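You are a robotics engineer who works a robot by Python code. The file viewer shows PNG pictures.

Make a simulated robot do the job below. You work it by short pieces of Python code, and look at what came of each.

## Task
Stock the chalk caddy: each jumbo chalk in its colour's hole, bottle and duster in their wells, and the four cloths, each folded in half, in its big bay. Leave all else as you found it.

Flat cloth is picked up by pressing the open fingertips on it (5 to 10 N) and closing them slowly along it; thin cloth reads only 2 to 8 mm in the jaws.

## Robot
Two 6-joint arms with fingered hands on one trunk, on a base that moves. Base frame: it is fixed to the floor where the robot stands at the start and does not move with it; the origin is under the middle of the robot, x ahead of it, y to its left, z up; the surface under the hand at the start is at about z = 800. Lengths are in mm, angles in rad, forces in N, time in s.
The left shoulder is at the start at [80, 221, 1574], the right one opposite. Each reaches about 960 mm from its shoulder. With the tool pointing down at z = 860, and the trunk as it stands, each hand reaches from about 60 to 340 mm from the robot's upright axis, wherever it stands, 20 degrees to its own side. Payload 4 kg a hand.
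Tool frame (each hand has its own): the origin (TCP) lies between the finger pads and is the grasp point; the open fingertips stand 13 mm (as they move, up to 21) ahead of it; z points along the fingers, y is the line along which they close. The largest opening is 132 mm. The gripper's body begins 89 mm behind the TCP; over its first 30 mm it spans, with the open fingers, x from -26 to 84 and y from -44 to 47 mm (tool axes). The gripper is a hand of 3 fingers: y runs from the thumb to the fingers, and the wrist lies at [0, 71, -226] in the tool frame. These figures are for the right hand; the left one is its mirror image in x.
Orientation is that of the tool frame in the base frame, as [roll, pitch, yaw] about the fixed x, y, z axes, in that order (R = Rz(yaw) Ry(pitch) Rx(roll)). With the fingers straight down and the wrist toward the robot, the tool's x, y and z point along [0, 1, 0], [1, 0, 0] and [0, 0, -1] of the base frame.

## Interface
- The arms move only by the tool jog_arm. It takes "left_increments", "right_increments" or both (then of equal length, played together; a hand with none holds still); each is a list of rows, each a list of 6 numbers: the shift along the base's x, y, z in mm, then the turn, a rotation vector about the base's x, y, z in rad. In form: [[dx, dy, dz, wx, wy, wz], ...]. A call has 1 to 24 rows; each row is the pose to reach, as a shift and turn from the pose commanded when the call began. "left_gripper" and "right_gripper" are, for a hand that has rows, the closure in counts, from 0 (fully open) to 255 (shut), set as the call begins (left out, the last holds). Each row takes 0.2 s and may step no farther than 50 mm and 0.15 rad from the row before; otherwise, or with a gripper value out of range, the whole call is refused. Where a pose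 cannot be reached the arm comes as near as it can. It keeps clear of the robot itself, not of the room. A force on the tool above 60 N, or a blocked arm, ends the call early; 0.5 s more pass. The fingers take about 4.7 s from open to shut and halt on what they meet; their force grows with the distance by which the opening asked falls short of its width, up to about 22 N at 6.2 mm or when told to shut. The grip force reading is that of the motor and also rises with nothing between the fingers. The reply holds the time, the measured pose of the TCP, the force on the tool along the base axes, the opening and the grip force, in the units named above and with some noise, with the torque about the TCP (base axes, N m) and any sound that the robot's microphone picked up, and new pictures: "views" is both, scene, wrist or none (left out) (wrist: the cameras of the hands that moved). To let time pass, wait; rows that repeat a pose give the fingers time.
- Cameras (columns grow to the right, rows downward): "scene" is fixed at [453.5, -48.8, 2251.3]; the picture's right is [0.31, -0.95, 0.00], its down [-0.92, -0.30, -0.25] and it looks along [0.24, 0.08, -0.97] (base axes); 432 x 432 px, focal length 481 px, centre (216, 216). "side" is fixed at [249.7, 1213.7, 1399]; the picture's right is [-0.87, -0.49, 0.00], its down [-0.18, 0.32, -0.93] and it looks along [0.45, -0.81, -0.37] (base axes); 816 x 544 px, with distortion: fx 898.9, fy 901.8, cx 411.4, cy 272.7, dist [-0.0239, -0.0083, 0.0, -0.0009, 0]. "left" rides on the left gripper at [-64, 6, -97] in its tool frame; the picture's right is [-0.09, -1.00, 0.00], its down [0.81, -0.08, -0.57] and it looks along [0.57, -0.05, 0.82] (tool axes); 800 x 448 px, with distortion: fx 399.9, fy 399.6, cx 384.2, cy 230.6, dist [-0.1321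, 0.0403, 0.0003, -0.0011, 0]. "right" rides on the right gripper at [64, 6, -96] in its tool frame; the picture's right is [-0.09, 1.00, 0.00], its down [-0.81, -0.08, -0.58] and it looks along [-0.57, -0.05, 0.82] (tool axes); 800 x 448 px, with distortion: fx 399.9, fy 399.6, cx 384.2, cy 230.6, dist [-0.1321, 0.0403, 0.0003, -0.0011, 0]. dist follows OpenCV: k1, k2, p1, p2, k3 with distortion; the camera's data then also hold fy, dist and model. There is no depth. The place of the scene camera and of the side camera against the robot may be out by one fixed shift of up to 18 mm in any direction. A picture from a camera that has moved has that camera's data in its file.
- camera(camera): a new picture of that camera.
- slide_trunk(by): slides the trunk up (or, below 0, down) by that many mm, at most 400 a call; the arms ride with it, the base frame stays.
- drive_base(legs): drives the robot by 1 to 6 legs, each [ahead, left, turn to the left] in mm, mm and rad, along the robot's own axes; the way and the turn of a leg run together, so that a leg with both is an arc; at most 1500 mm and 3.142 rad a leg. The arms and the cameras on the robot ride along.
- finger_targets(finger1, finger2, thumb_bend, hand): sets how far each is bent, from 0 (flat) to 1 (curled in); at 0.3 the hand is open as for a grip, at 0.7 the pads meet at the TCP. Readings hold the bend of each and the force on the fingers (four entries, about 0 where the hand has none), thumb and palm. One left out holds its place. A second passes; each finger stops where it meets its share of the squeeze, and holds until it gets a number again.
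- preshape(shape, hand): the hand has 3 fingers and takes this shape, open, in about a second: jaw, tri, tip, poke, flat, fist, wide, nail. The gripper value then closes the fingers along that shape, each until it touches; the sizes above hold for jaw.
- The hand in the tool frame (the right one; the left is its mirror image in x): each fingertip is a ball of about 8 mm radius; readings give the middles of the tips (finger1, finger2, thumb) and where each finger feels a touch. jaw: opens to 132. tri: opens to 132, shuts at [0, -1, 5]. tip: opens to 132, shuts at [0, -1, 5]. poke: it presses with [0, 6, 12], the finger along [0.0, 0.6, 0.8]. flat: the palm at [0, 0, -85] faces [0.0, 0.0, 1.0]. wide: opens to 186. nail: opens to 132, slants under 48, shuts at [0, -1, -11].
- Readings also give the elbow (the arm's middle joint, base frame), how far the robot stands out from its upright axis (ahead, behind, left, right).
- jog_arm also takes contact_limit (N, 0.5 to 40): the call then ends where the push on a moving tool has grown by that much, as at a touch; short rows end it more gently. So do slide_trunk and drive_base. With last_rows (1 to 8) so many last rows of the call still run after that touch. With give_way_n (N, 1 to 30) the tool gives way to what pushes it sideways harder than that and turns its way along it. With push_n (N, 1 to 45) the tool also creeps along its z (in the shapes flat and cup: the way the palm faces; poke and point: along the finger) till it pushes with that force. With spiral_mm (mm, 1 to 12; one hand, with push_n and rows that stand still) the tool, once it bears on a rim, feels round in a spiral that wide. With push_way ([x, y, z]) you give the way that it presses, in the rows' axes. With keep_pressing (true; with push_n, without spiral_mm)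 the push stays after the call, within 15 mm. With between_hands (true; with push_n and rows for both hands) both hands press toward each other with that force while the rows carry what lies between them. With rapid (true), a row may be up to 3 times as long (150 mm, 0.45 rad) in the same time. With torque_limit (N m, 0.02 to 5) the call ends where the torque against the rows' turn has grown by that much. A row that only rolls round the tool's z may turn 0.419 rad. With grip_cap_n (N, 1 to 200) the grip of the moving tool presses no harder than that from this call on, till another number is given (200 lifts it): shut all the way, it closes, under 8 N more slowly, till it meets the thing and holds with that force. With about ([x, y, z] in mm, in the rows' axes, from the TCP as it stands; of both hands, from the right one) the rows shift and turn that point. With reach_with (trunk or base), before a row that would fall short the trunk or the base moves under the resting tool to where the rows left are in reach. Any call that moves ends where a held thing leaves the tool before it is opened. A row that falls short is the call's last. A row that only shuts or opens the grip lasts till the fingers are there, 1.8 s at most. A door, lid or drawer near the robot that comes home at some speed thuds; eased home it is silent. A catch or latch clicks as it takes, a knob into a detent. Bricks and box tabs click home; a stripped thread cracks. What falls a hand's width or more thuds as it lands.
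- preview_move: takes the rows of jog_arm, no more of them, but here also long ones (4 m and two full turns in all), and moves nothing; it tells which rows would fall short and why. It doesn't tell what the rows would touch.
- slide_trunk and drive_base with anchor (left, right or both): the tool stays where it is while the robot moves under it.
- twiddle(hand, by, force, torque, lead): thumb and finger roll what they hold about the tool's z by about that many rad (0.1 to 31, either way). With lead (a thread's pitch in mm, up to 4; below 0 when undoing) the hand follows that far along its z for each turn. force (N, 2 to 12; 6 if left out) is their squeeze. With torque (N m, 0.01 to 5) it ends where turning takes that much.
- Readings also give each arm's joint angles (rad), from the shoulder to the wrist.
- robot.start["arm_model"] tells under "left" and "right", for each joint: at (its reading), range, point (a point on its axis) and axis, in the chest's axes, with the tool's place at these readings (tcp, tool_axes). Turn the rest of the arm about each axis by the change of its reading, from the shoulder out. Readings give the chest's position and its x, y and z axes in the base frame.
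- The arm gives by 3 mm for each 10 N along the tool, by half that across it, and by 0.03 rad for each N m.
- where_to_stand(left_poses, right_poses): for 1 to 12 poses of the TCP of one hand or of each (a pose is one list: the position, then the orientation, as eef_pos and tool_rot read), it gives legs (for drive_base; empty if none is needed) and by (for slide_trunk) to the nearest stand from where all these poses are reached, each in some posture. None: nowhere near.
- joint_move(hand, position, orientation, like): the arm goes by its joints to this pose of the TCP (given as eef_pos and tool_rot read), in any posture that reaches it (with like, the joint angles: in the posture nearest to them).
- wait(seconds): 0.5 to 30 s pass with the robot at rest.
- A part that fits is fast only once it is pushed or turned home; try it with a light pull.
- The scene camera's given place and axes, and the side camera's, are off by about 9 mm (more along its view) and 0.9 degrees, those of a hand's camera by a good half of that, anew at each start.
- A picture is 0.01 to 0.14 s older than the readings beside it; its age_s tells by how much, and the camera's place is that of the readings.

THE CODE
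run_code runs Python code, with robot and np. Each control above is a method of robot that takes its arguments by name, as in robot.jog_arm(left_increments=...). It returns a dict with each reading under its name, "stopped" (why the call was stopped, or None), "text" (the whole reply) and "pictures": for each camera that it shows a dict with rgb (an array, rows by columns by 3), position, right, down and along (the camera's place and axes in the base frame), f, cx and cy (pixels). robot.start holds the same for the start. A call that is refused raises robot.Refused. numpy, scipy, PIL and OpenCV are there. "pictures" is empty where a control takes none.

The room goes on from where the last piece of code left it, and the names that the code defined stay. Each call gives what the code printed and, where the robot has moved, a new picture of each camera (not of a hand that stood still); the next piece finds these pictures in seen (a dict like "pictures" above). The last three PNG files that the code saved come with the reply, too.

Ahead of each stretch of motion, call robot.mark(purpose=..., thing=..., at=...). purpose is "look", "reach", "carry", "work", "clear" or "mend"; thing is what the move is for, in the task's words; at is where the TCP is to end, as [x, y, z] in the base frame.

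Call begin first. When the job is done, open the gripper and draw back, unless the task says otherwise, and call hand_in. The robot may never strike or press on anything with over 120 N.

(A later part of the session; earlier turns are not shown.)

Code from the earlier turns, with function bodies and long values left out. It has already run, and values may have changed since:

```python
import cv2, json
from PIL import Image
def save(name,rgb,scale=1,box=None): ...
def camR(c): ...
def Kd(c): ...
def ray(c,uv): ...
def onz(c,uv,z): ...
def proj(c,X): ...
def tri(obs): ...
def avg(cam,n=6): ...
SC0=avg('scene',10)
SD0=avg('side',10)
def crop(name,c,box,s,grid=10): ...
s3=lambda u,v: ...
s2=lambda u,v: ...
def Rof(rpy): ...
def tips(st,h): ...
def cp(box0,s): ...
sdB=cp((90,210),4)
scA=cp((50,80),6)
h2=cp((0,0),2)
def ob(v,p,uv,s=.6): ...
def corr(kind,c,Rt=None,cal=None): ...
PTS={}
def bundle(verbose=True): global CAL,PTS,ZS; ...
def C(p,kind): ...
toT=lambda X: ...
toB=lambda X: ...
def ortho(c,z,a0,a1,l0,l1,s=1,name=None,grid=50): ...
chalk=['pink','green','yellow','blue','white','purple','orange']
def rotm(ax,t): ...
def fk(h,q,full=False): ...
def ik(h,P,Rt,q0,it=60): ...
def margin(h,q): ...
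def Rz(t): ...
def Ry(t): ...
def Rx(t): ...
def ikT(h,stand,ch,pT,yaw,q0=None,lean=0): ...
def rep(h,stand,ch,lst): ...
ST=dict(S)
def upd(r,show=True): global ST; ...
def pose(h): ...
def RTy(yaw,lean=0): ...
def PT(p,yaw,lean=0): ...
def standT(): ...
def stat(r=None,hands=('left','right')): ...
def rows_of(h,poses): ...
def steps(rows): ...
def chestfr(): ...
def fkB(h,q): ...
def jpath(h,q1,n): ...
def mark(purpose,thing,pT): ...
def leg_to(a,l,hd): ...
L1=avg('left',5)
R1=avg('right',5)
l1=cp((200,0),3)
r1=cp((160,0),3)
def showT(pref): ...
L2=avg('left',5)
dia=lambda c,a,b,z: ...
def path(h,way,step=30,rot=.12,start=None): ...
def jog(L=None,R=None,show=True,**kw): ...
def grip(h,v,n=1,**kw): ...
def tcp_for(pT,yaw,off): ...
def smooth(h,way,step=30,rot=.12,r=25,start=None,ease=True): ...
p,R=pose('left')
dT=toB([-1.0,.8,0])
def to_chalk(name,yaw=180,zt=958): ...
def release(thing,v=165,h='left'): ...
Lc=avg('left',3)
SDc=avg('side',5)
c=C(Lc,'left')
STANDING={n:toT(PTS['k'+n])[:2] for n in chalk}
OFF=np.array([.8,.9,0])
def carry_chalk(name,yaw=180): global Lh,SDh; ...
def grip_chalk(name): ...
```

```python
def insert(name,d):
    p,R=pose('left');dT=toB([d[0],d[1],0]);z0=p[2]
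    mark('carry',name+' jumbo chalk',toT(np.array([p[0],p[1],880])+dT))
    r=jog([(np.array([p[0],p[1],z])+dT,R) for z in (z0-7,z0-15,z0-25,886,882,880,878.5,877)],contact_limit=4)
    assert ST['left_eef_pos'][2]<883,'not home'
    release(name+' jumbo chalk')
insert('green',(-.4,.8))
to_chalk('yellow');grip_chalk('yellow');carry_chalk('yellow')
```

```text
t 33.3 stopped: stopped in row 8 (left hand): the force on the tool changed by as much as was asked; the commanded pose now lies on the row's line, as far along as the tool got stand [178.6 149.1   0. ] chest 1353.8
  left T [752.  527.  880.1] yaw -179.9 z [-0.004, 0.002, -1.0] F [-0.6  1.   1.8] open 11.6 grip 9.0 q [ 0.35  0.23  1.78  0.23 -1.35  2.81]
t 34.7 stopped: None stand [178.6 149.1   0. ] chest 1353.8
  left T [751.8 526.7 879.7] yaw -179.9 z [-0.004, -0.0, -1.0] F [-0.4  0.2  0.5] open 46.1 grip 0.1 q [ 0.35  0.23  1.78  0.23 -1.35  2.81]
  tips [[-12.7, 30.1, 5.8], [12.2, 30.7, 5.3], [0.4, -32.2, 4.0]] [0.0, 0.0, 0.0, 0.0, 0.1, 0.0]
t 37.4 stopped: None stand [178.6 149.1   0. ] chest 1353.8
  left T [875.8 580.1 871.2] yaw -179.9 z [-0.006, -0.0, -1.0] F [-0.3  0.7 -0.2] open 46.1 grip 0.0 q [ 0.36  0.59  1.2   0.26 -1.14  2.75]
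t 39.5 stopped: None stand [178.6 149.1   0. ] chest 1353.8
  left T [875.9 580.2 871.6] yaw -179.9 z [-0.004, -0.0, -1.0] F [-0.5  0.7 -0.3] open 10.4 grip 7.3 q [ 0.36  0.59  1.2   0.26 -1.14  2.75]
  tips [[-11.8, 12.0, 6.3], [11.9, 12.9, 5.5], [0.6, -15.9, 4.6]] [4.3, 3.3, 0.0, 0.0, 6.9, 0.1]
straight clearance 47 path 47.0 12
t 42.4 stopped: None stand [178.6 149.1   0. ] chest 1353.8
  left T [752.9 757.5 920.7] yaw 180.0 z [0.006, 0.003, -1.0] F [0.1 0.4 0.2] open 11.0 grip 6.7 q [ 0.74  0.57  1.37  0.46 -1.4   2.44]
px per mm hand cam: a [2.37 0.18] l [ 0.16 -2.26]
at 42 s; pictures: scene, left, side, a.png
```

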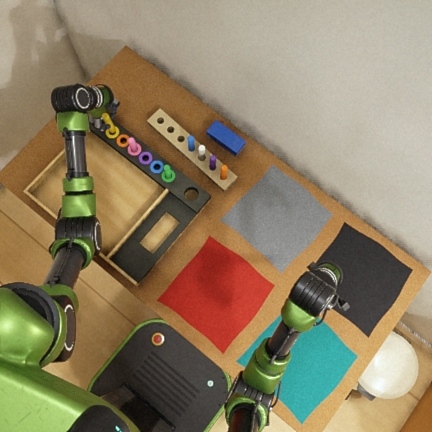

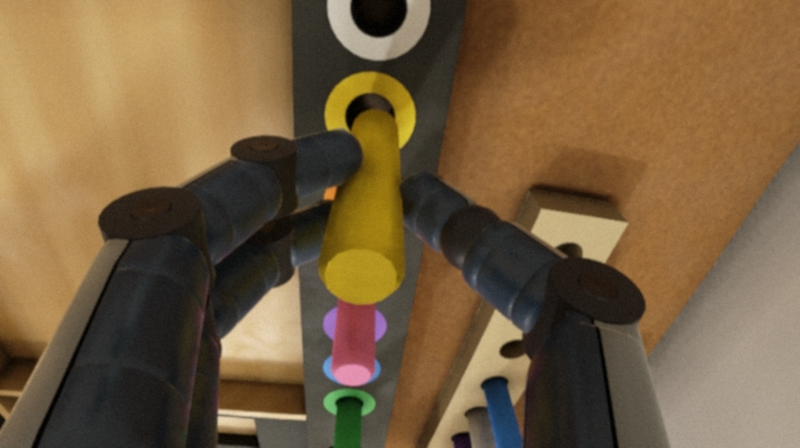

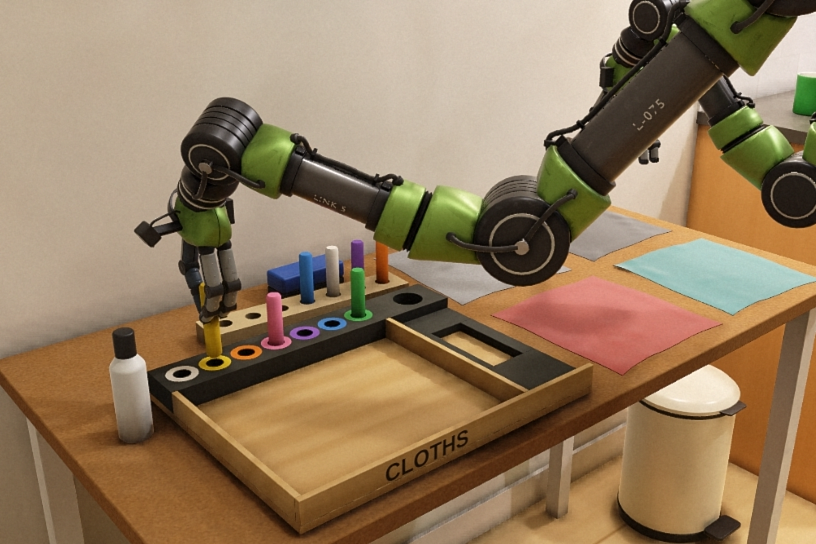

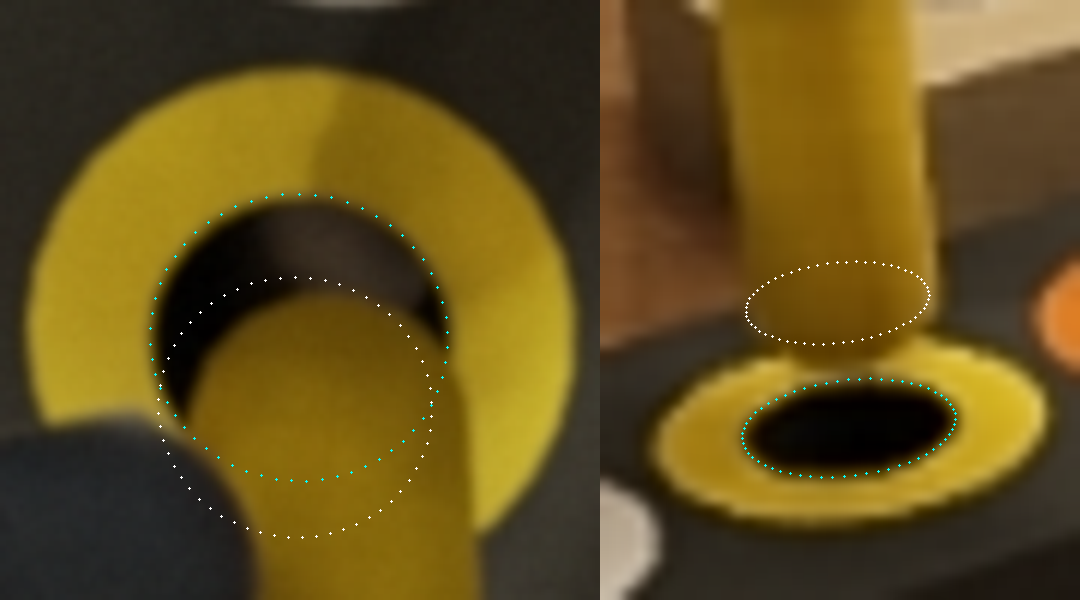

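```python
insert('yellow',(-2.0,1.2))
OFF=np.array([1.3,.2,0])
to_chalk('blue');grip_chalk('blue');carry_chalk('blue')
```

```text
t 45.5 stopped: stopped in row 8 (left hand): the force on the tool changed by as much as was asked; the commanded pose now lies on the row's line, as far along as the tool got stand [178.6 149.1   0. ] chest 1353.8
  left T [751.3 758.6 880.2] yaw 180.0 z [0.004, 0.003, -1.0] F [-0.9  0.5  1.9] open 10.7 grip 10.1 q [ 0.74  0.55  1.29  0.47 -1.31  2.4 ]
t 46.8 stopped: None stand [178.6 149.1   0. ] chest 1353.8
  left T [750.9 758.5 879.8] yaw 180.0 z [0.004, 0.003, -1.0] F [-0.9  0.7  0.4] open 46.1 grip 0.0 q [ 0.74  0.55  1.29  0.47 -1.31  2.4 ]
  tips [[-12.1, 31.1, 5.5], [12.2, 31.6, 5.6], [-0.3, -31.6, 3.6]] [0.0, 0.1, 0.0, 0.1, 0.0, 0.0]
t 50.4 stopped: None stand [178.6 149.1   0. ] chest 1353.8
  left T [872.2 533.9 871.4] yaw -179.9 z [0.004, -0.004, -1.0] F [-1.   0.8  0.3] open 46.4 grip 0.0 q [ 0.29  0.53  1.3   0.21 -1.15  2.83]
t 52.8 stopped: None stand [178.6 149.1   0. ] chest 1353.8
  left T [872.3 533.9 872. ] yaw -179.9 z [0.004, -0.004, -1.0] F [-0.5  1.1  0.2] open 14.5 grip 6.6 q [ 0.29  0.53  1.3   0.21 -1.15  2.83]
  tips [[-11.7, 14.8, 5.0], [11.9, 12.8, 5.1], [0.1, -14.4, 3.6]] [3.0, 2.5, 0.0, 0.1, 5.0, 0.0]
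Traceback (most recent call last):
  File "code21", line 4, in <module>
    to_chalk('blue');grip_chalk('blue');carry_chalk('blue')
                     ~~~~~~~~~~^^^^^^^^
  File "code19", line 31, in grip_chalk
    assert 7<ST['left_opening']<15 and ST['left_grip_force']>7
           ^^^^^^^^^^^^^^^^^^^^^^^^^^^^^^^^^^^^^^^^^^^^^^^^^^^
AssertionError
at 53 s; pictures: scene, left, side
```

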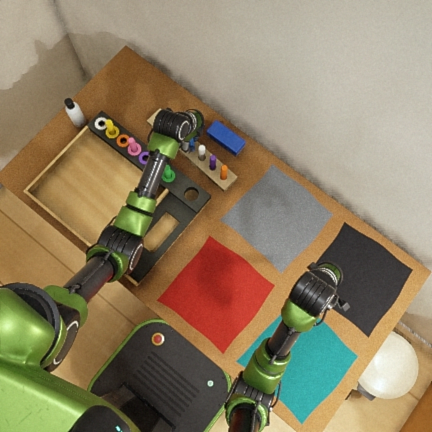

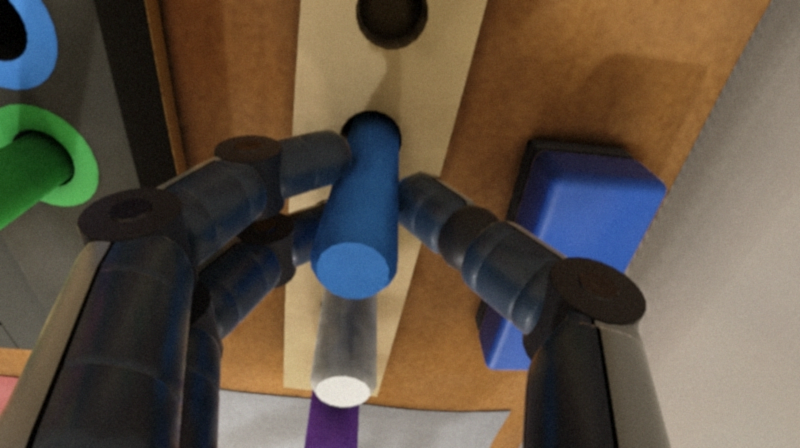

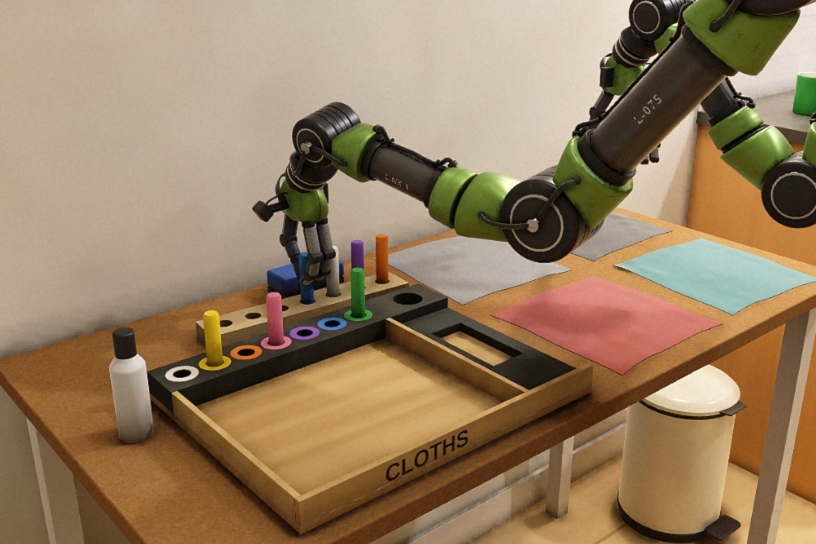

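```python
def grip_chalk(name):
    mark('reach',name+' jumbo chalk',toT(pose('left')[0]));r=grip('left',255,grip_cap_n=10)
    assert 7<ST['left_opening']<17 and ST['left_grip_force']>4
carry_chalk('blue')
```

```text
straight clearance 44 path 45.0 9
t 55.1 stopped: None stand [178.6 149.1   0. ] chest 1353.8
  left T [751.9 573.3 921.6] yaw 180.0 z [-0.004, -0.002, -1.0] F [-0.5  0.5 -0.3] open 14.2 grip 6.8 q [ 0.45  0.31  1.79  0.28 -1.46  2.76]
px per mm hand cam: a [2.36 0.19] l [ 0.17 -2.25]
at 55 s; pictures: scene, left, side, a.png
```

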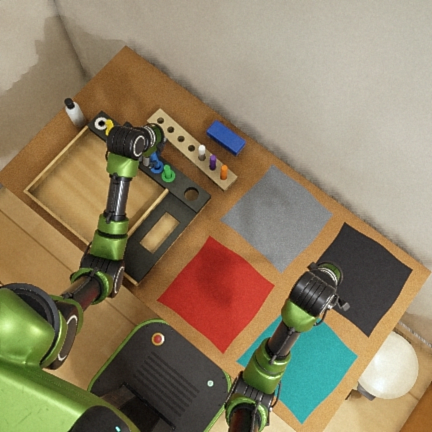

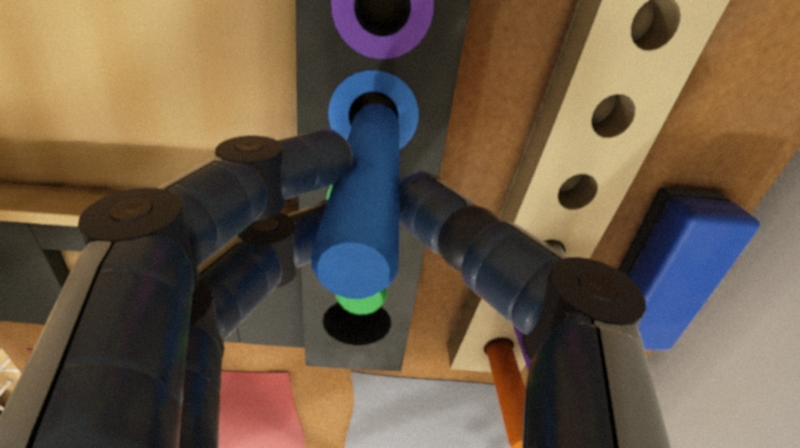

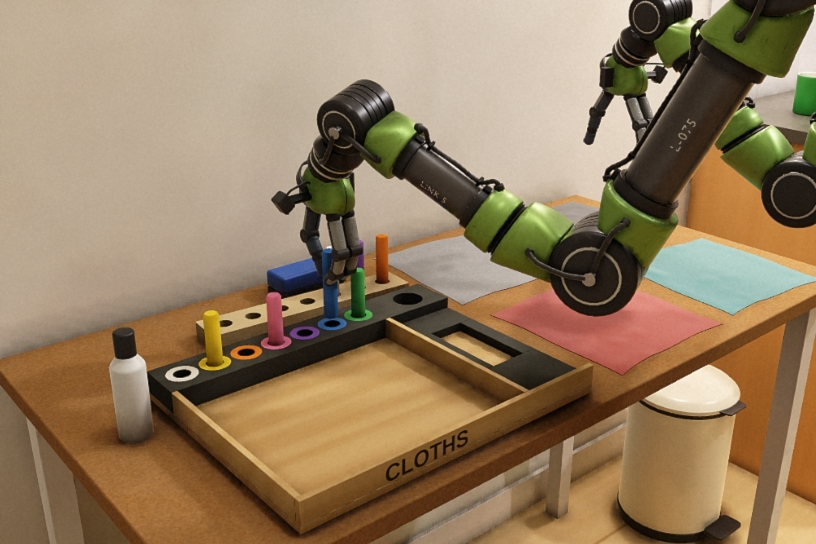

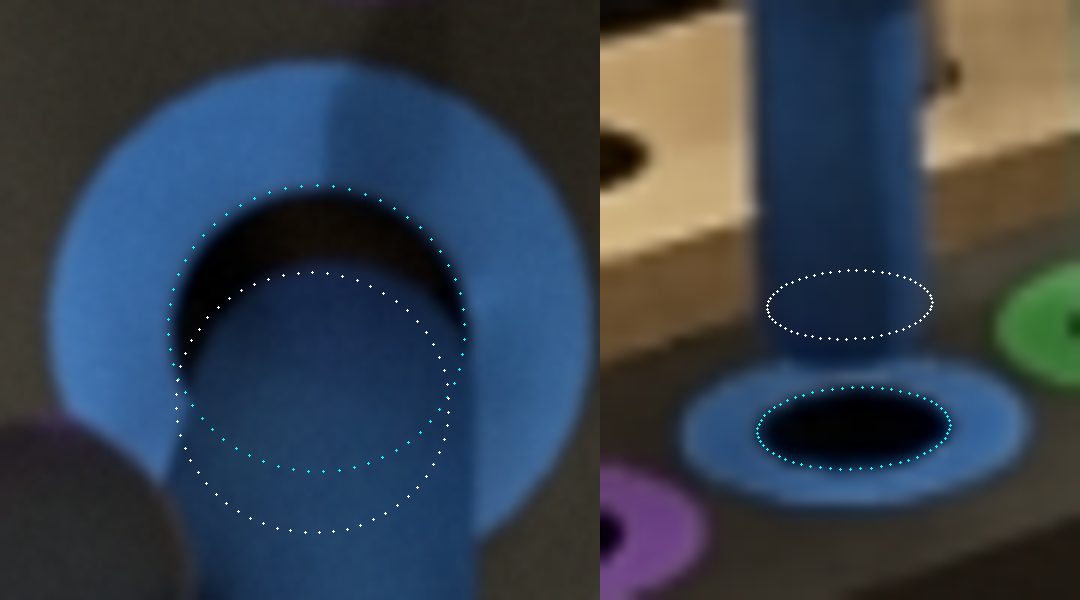

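```python
insert('blue',(-.9,-.8))
OFF=np.array([.9,-.2,0])
to_chalk('white',175);grip_chalk('white');carry_chalk('white')
```

```text
t 58.0 stopped: stopped in row 8 (left hand): the force on the tool changed by as much as was asked; the commanded pose now lies on the row's line, as far along as the tool got stand [178.6 149.1   0. ] chest 1353.8
  left T [751.3 572.3 880.4] yaw -179.9 z [0.002, 0.002, -1.0] F [-0.7 -0.2  1. ] open 12.2 grip 10.1 q [ 0.44  0.27  1.72  0.29 -1.35  2.73]
t 59.3 stopped: None stand [178.6 149.1   0. ] chest 1353.8
  left T [751.2 572.4 880.2] yaw -179.9 z [0.002, 0.002, -1.0] F [-0.6 -0.   0.9] open 46.4 grip 0.1 q [ 0.44  0.27  1.72  0.29 -1.35  2.73]
  tips [[-12.0, 31.2, 4.2], [12.4, 31.3, 5.4], [-0.9, -32.5, 3.9]] [0.0, 0.0, 0.0, 0.1, 0.1, 0.1]
t 62.0 stopped: None stand [178.6 149.1   0. ] chest 1353.8
  left T [868.6 488.7 871.6] yaw 174.7 z [-0.007, 0.001, -1.0] F [-0.5  0.9  1.2] open 47.0 grip 0.0 q [ 0.22  0.5   1.35  0.22 -1.19  2.81]
t 64.1 stopped: None stand [178.6 149.1   0. ] chest 1353.8
  left T [868.8 488.3 871.5] yaw 174.7 z [-0.006, 0.001, -1.0] F [-0.8  0.2  1. ] open 13.0 grip 9.8 q [ 0.22  0.5   1.35  0.22 -1.19  2.81]
  tips [[-12.1, 13.6, 4.9], [12.1, 12.7, 5.0], [0.3, -14.3, 2.6]] [4.3, 4.6, 0.0, 0.1, 8.8, 0.1]
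straight clearance 16 path 46.0 19
t 68.5 stopped: None stand [178.6 149.1   0. ] chest 1353.8
  left T [751.4 803.5 921. ] yaw -179.9 z [0.004, 0.002, -1.0] F [-0.4 -0.3 -0.2] open 13.0 grip 9.9 q [ 0.8   0.67  1.21  0.49 -1.36  2.37]
px per mm hand cam: a [2.36 0.19] l [ 0.18 -2.25]
at 68 s; pictures: scene, left, side, a.png
```

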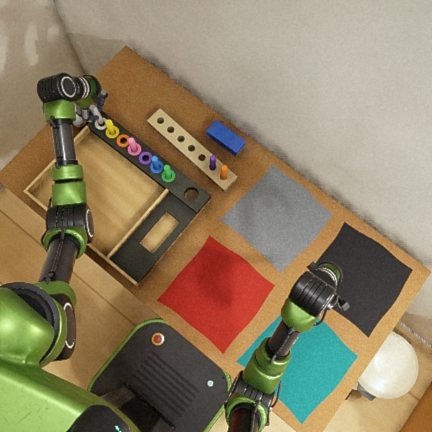

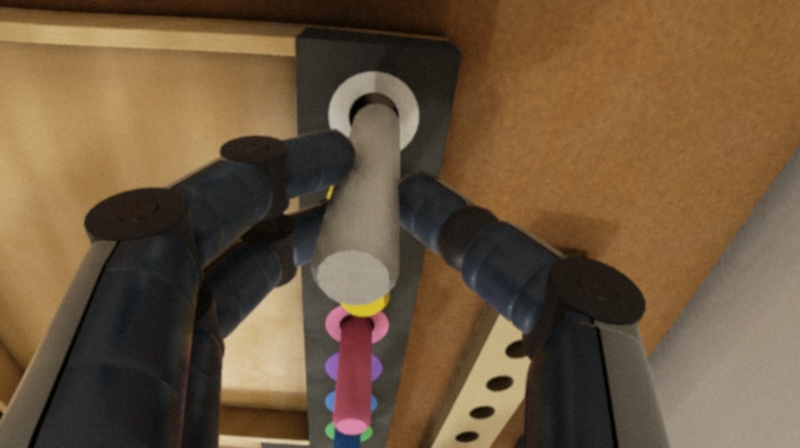

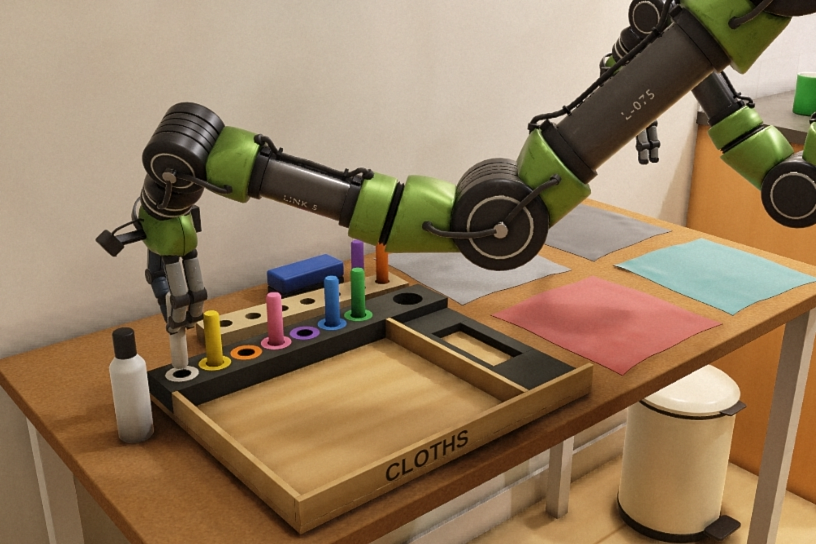

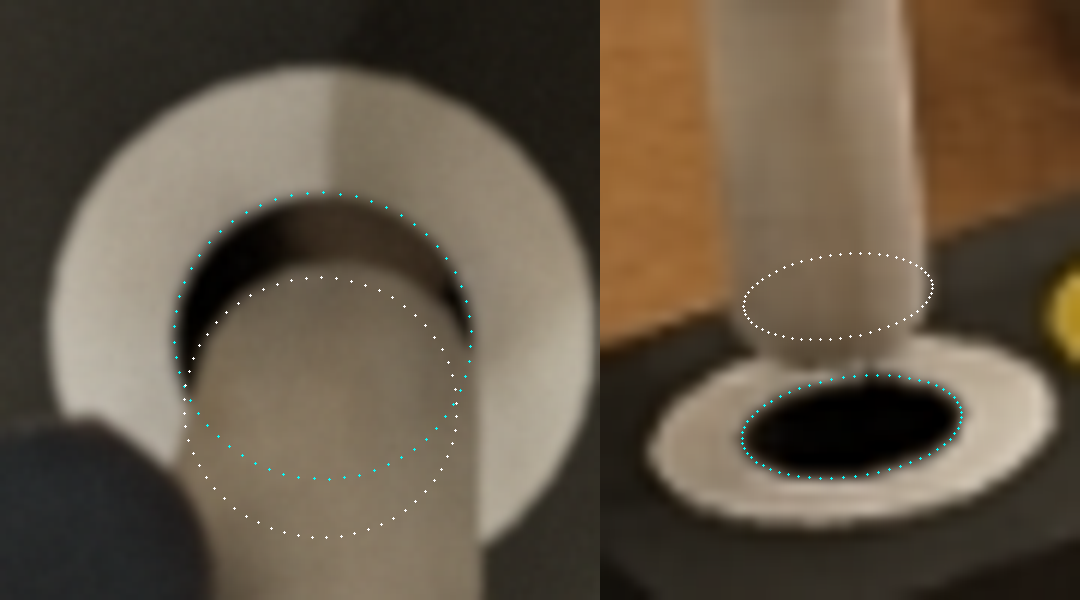

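```python
insert('white',(-.9,-1.0))
OFF=np.array([.4,-.4,0])
to_chalk('purple',171);grip_chalk('purple');carry_chalk('purple')
```

```text
t 71.5 stopped: stopped in row 8 (left hand): the force on the tool changed by as much as was asked; the commanded pose now lies on the row's line, as far along as the tool got stand [178.6 149.1   0. ] chest 1353.8
  left T [750.5 802.8 879.9] yaw -179.9 z [0.004, 0.002, -1.0] F [-0.1  0.1  1.6] open 12.5 grip 10.2 q [ 0.8   0.65  1.12  0.51 -1.27  2.31]
t 72.8 stopped: None stand [178.6 149.1   0. ] chest 1353.8
  left T [750.4 802.8 879.3] yaw -179.9 z [0.004, 0.002, -1.0] F [-0.5  0.1  0.3] open 47.0 grip 0.0 q [ 0.8   0.65  1.12  0.51 -1.27  2.31]
  tips [[-12.0, 31.6, 5.5], [12.3, 30.4, 4.8], [-0.1, -32.2, 3.7]] [0.1, 0.0, 0.0, 0.1, 0.0, 0.0]
t 77.1 stopped: None stand [178.6 149.1   0. ] chest 1353.8
  left T [865.2 441.  872.5] yaw 171.0 z [-0.004, 0.001, -1.0] F [-0.1  0.2  0.2] open 47.3 grip 0.0 q [ 0.15  0.46  1.41  0.21 -1.2   2.83]
t 79.3 stopped: None stand [178.6 149.1   0. ] chest 1353.8
  left T [865.4 441.2 872.5] yaw 171.0 z [-0.002, 0.0, -1.0] F [0.2 0.4 0.2] open 13.3 grip 10.3 q [ 0.15  0.46  1.41  0.21 -1.2   2.83]
  tips [[-12.0, 13.7, 5.1], [12.1, 11.2, 5.9], [0.3, -14.5, 3.2]] [4.4, 4.0, 0.0, 0.1, 8.1, 0.0]
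straight clearance 25 path 45.0 13
t 82.4 stopped: None stand [178.6 149.1   0. ] chest 1353.8
  left T [751.  618.6 920.7] yaw -179.9 z [-0.002, -0.0, -1.0] F [-1.1  0.4 -0.6] open 13.0 grip 9.9 q [ 0.53  0.36  1.72  0.33 -1.45  2.68]
px per mm hand cam: a [2.37 0.2 ] l [ 0.18 -2.26]
at 82 s; pictures: scene, left, side, a.png
```

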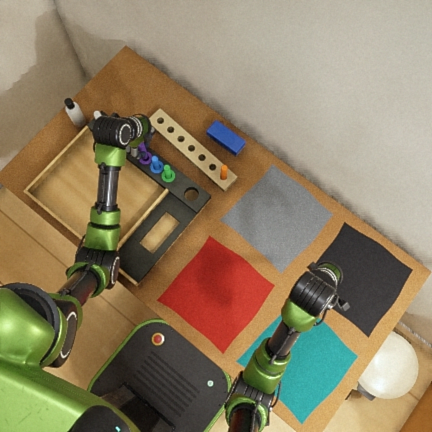

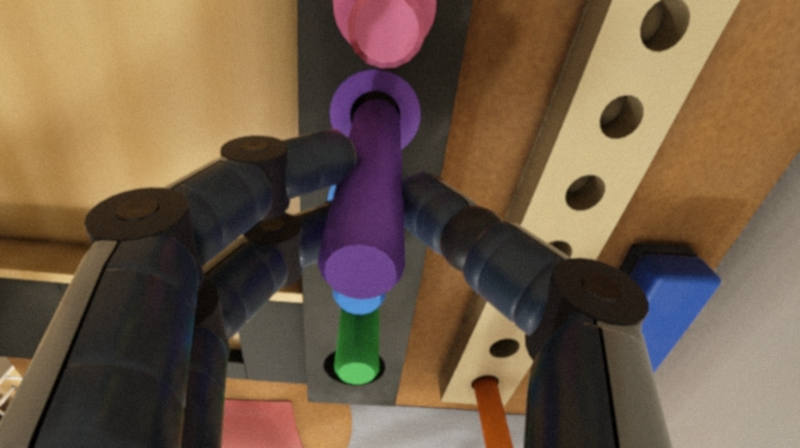

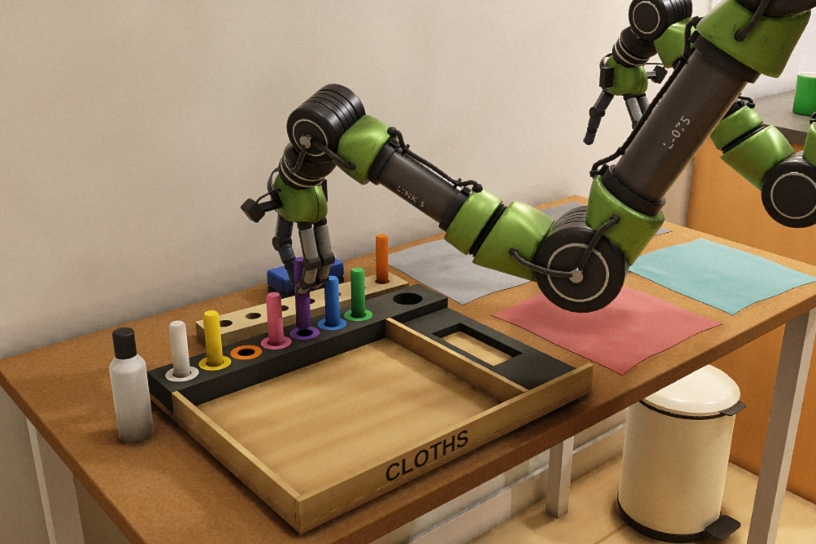

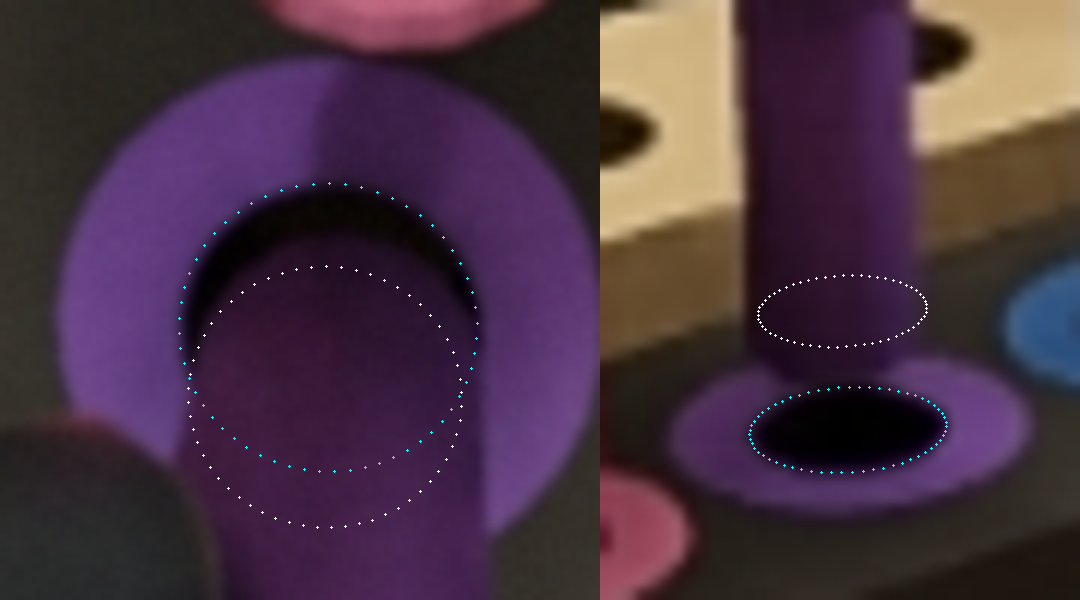

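```python
insert('purple',(-.6,-1.5))
OFF=np.array([.4,-.4,0])
to_chalk('orange',166);grip_chalk('orange');carry_chalk('orange')
```

```text
t 85.2 stopped: stopped in row 8 (left hand): the force on the tool changed by as much as was asked; the commanded pose now lies on the row's line, as far along as the tool got stand [178.6 149.1   0. ] chest 1353.8
  left T [750.7 616.9 881. ] yaw -179.9 z [-0.002, 0.002, -1.0] F [-0.4 -0.   0.9] open 13.3 grip 9.6 q [ 0.53  0.32  1.65  0.34 -1.35  2.65]
t 86.5 stopped: None stand [178.6 149.1   0. ] chest 1353.8
  left T [750.6 616.9 880.7] yaw -179.9 z [-0.002, 0.002, -1.0] F [-0.7  0.3  0.2] open 47.6 grip 0.0 q [ 0.53  0.32  1.65  0.34 -1.35  2.65]
  tips [[-12.5, 31.0, 4.2], [12.2, 31.4, 5.0], [0.3, -31.6, 3.6]] [0.0, 0.0, 0.0, 0.0, 0.0, 0.0]
t 89.8 stopped: None stand [178.6 149.1   0. ] chest 1353.7
  left T [861.7 396.  872.2] yaw 166.2 z [0.001, -0.002, -1.0] F [-0.4  0.4  0.7] open 47.6 grip 0.0 q [ 0.08  0.44  1.44  0.22 -1.21  2.81]
t 92.4 stopped: None stand [178.6 149.1   0. ] chest 1353.7
  left T [861.4 396.  872.2] yaw 166.2 z [0.001, -0.002, -1.0] F [-0.5 -0.1  0.9] open 13.0 grip 7.2 q [ 0.08  0.44  1.44  0.22 -1.21  2.81]
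  tips [[-11.6, 13.4, 4.9], [11.7, 12.0, 5.2], [0.4, -16.7, 4.1]] [3.2, 2.3, 0.0, 0.0, 5.1, 0.1]
straight clearance 15 path 46.0 18
t 96.6 stopped: None stand [178.6 149.1   0. ] chest 1353.8
  left T [751.6 711.  920. ] yaw 179.9 z [0.002, -0.0, -1.0] F [-0.3  0.3 -0.1] open 12.2 grip 7.2 q [ 0.68  0.49  1.5   0.42 -1.43  2.52]
px per mm hand cam: a [2.37 0.18] l [ 0.17 -2.26]
at 97 s; pictures: scene, left, side, a.png
```

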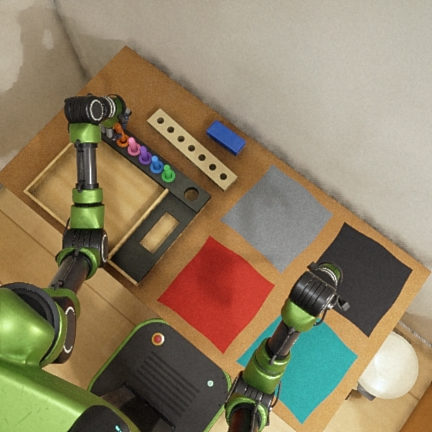

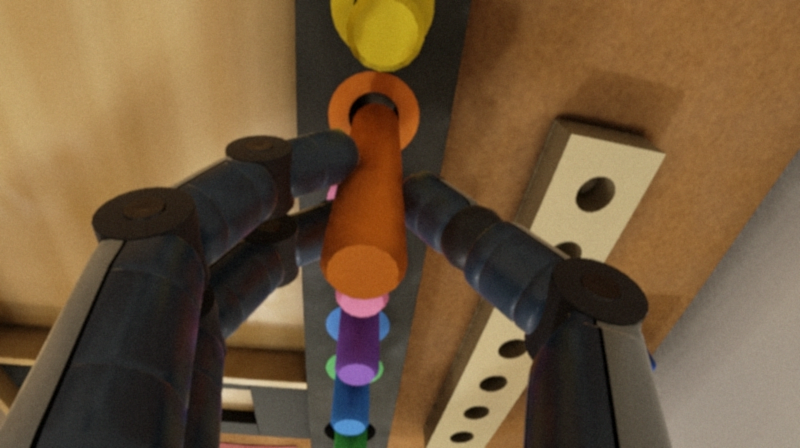

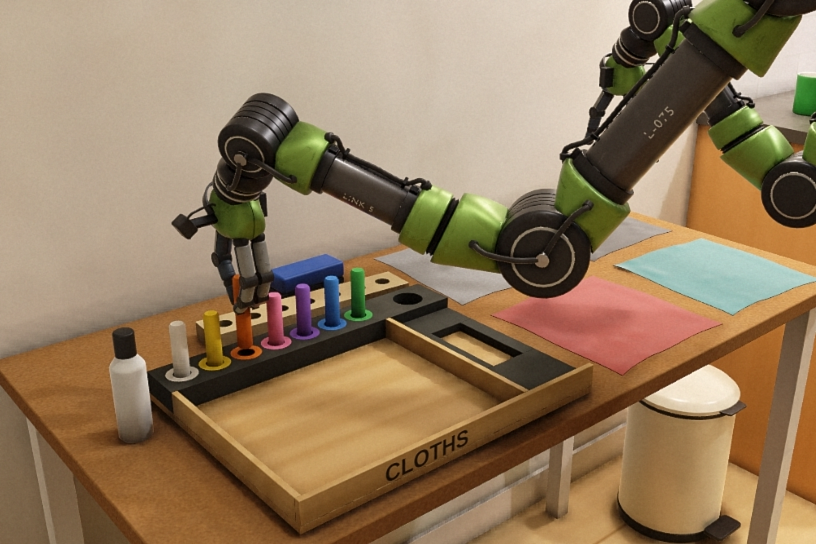

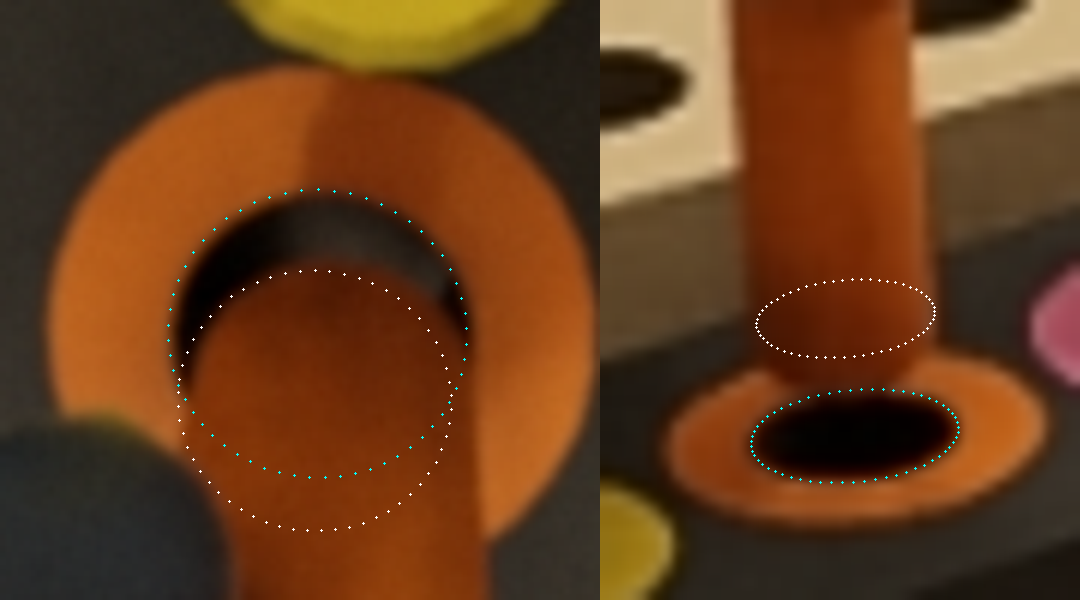

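```python
insert('orange',(-.8,-.4))
SC=C(SC0,'scene');SD=C(SD0,'side')
capX,e=tri([(SC,scA(110,128)),(SD,sdB(132,485))]);print('cap',toT(capX),e)
def onaxis(c,uv,X):
    v=ray(c,uv);o=c['position'];t=((X[:2]-o[:2])@v[:2])/(v[:2]@v[:2]);return o+v*t
for nm,a,b in (('body top',(77,632),(224,615)),('body low',(113,895),(255,885)),('cap',(98,575),(186,568))):
    A=onaxis(SD,sdB(*a),capX);B=onaxis(SD,sdB(*b),capX);print(nm,np.linalg.norm(A-B).round(1),toT((A+B)/2))
c2=C(L2,'left');c1=C(L1,'left');cr=C(R1,'right')
for nm,a,b,s_ in (('near-left',(899,552),(676,476),(545,1058)),('far-left',(1019,552),(797,483),(472,1075)),('near-right',(860,733),(646,707),(476,938)),('far-right',(958,735),(750,711),(399,951))):
    X,e=tri([(c2,h2(*a)),(c1,l1(*b)),(cr,r1(*s_))]);print(nm,toT(X),e)
SDn=avg('side',6);crop('a.png',SDn,(250,235,560,390),5,10)
```

```text
t 99.5 stopped: stopped in row 8 (left hand): the force on the tool changed by as much as was asked; the commanded pose now lies on the row's line, as far along as the tool got stand [178.6 149.1   0. ] chest 1353.8
  left T [750.9 711.5 880.5] yaw 179.9 z [0.002, -0.0, -1.0] F [-0.8  0.7  1.3] open 12.8 grip 10.7 q [ 0.68  0.46  1.43  0.43 -1.33  2.48]
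t 100.9 stopped: None stand [178.6 149.1   0. ] chest 1353.8
  left T [750.1 711.1 880.2] yaw 179.9 z [-0.0, 0.0, -1.0] F [-0.8  0.6  0.1] open 46.7 grip 0.0 q [ 0.68  0.46  1.43  0.43 -1.34  2.48]
  tips [[-12.3, 30.6, 4.9], [11.6, 30.8, 4.4], [0.1, -32.5, 4.2]] [0.1, 0.1, 0.0, 0.0, 0.0, 0.0]
cap [721.72 880.61 936.81] [array([-0. , -0.2]), array([0.4, 0.2])]
body top 41.1 [721.4  880.97 892.84]
body low 41.0 [721.6  881.49 803.13]
cap 24.4 [721.84 881.35 909.64]
near-left [941.6  528.01 838.25] [array([-1.4, -0.8]), array([-0.4,  0. ]), array([-0.8,  0.3])]
far-left [991.99 530.9  838.9 ] [array([0.7, 0.8]), array([-0.7, -0.6]), array([-0.2, -0.1])]
near-right [944.13 411.28 839.1 ] [array([-1.5, -0.2]), array([-0.5, -0.5]), array([-1.3,  0.4])]
far-right [993.66 411.65 837.64] [array([-1. , -0.7]), array([-0.7, -0.2]), array([-1.1,  0.5])]
at 101 s; pictures: scene, left, side, a.png
```

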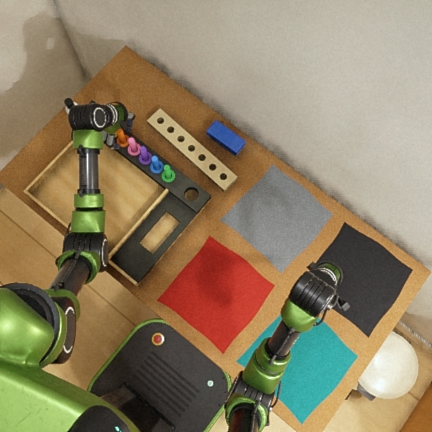

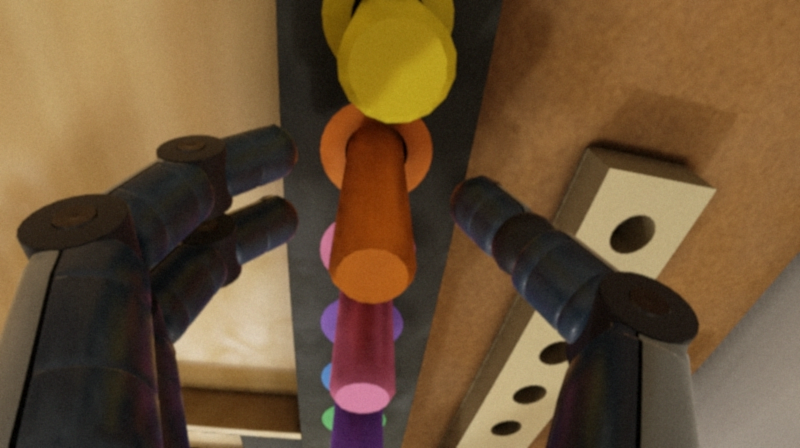

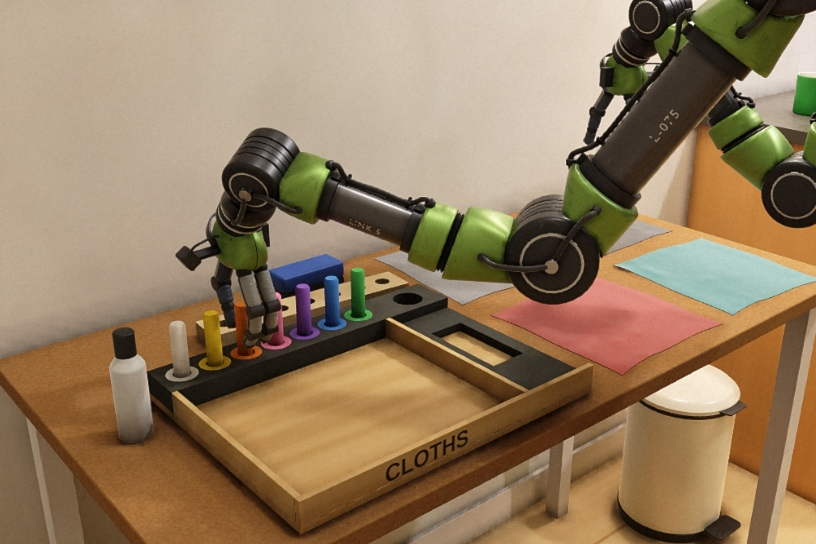

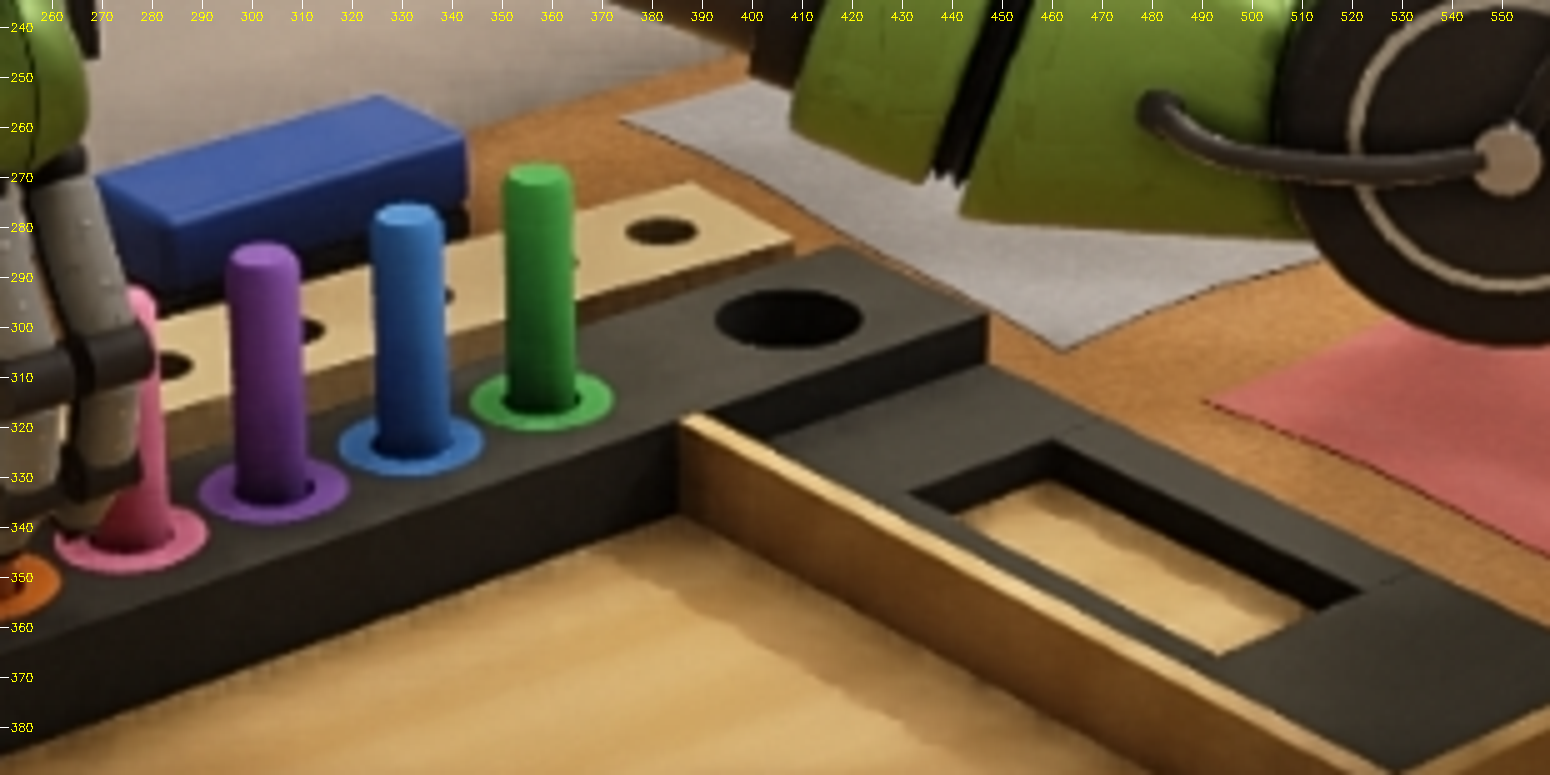

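```python
BOT=np.array([721.6,881.0]);g=tcp_for([BOT[0],BOT[1],876],180,[.5,.6,0]);p,R=pose('left')
mark('reach','bottle',toT(g[0]))
jog(smooth('left',[(np.array([p[0],p[1],975]),R,32),(np.array([g[0][0],g[0][1],988]),g[1],30),g],30),left_gripper=105)
Lb=avg('left',3);c=C(Lb,'left');print(proj(c,toB([BOT[0],BOT[1],937])))
sdE=cp((250,235),5)
for nm,a,b,s_ in (('far-right',(1053,438),(781,856),(946,820)),('far-left',(908,492),(698,787),(957,891)),('near-left',(1219,657),(537,973),(1171,846)),('near-right',(1365,592),(617,1043),(1166,773))):
    X,e=tri([(SD,sdE(*a)),(SC,scA(*b)),(cr,r1(*s_))]);print(nm,toT(X),e)
```

```text
t 104.0 stopped: None stand [178.6 149.1   0. ] chest 1353.8
  left T [721.9 881.6 875.4] yaw 179.9 z [-0.0, 0.0, -1.0] F [-0.3 -0.   0.6] open 77.1 grip 0.0 q [ 0.92  0.81  0.82  0.58 -1.22  2.13]
[[360.39 393.35]]
far-right [662.53 406.28 826.6 ] [array([0.4, 0.2]), array([ 0.1, -0.2]), array([0. , 0.2])]
far-left [663.52 462.15 826.65] [array([ 0. , -0.1]), array([-0. , -0.1]), array([ 0.1, -0.2])]
near-left [538.46 462.61 825.89] [array([-0.2, -0.5]), array([-0.4,  0.2]), array([-0.5, -0.4])]
near-right [538.14 407.56 826.02] [array([-0.4,  0.2]), array([0.3, 0. ]), array([0.5, 0.1])]
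at 104 s; pictures: scene, left, side
```

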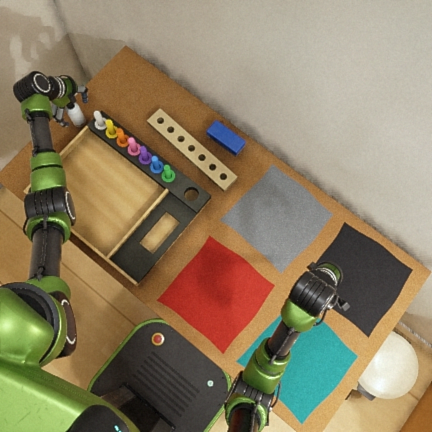

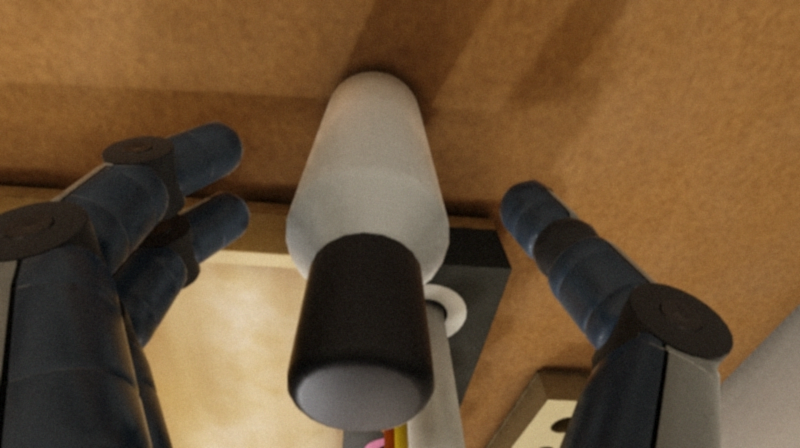

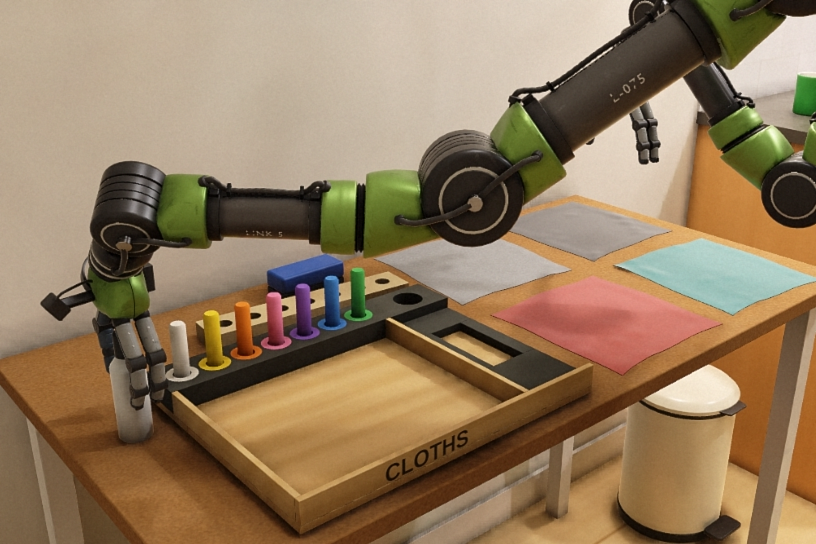

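```python
mark('reach','bottle',toT(pose('left')[0]));grip('left',255,grip_cap_n=15)
assert 30<ST['left_opening']<46 and ST['left_grip_force']>6
p,R=pose('left');hT=toT(PTS['h_bottle']);hov=tcp_for([hT[0],hT[1],929],165,[.5,.2,0])
ps=smooth('left',[(p+[0,0,74],R,26),(toB([684,830,950]),RTy(178),60),(toB([684,480,950]),RTy(166),60),(hov[0]+[0,0,20],hov[1],16),hov],30)
print(len(ps),robot.preview_move(left_increments=rows_of('left',ps))['text'])
mark('carry','bottle',toT(hov[0]));jog(ps)
def overlay(name,items):
    pans=[]
    for img,kind,box,s,curves in items:
        cam=C(img,kind)
        im=np.array(Image.fromarray(np.clip(img['rgb'],0,255).astype(np.uint8)).crop(box).resize((int((box[2]-box[0])*s),int((box[3]-box[1])*s)),Image.BICUBIC))
        for X,col in curves:
            for q in (proj(cam,X)-box[:2]+.5)*s: cv2.circle(im,(int(q[0]),int(q[1])),1,col,-1)
        pans.append(im)
    H=max(i.shape[0] for i in pans)
    Image.fromarray(np.hstack([np.pad(i,((0,H-i.shape[0]),(0,4),(0,0))) for i in pans])).save(name)
t=np.linspace(0,2*np.pi,80);ring=np.stack([np.cos(t),np.sin(t),0*t],1)
Lh=avg('left',4);SDh=avg('side',6);H=PTS['h_bottle'];foot=np.array([H[0],H[1],pose('left')[0][2]-71])
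cv=[(H+ring*22.5,(0,255,255)),(foot+ring*20.5,(255,0,0))]
overlay('a.png',[(Lh,'left',(300,30,450,180),5,cv),(SDh,'side',(380,255,435,315),12,cv)])
```

```text
t 106.3 stopped: None stand [178.6 149.1   0. ] chest 1353.8
  left T [722.9 881.3 875.4] yaw 179.9 z [-0.0, 0.0, -1.0] F [-0.5  0.2  0.3] open 33.9 grip 15.1 q [ 0.92  0.81  0.82  0.58 -1.22  2.13]
  tips [[-12.0, 25.0, 5.8], [12.6, 24.4, 5.5], [0.0, -23.9, 2.6]] [6.9, 6.4, 0.0, 0.0, 13.3, 0.0]
20 every row is in reach
left fingertips at the last pose, as now bent (base frame): [[842.0, 164.0, 925.0], [828.0, 145.0, 925.0], [875.0, 126.0, 927.0]]
t 111.0 stopped: None stand [178.6 149.1   0. ] chest 1353.8
  left T [750.4 433.6 929.8] yaw 165.3 z [0.0, -0.0, -1.0] F [-0.8  1.2 -0.9] open 33.9 grip 14.6 q [ 0.19  0.23  1.93  0.28 -1.51  2.77]
at 111 s; pictures: scene, left, side, a.png
```

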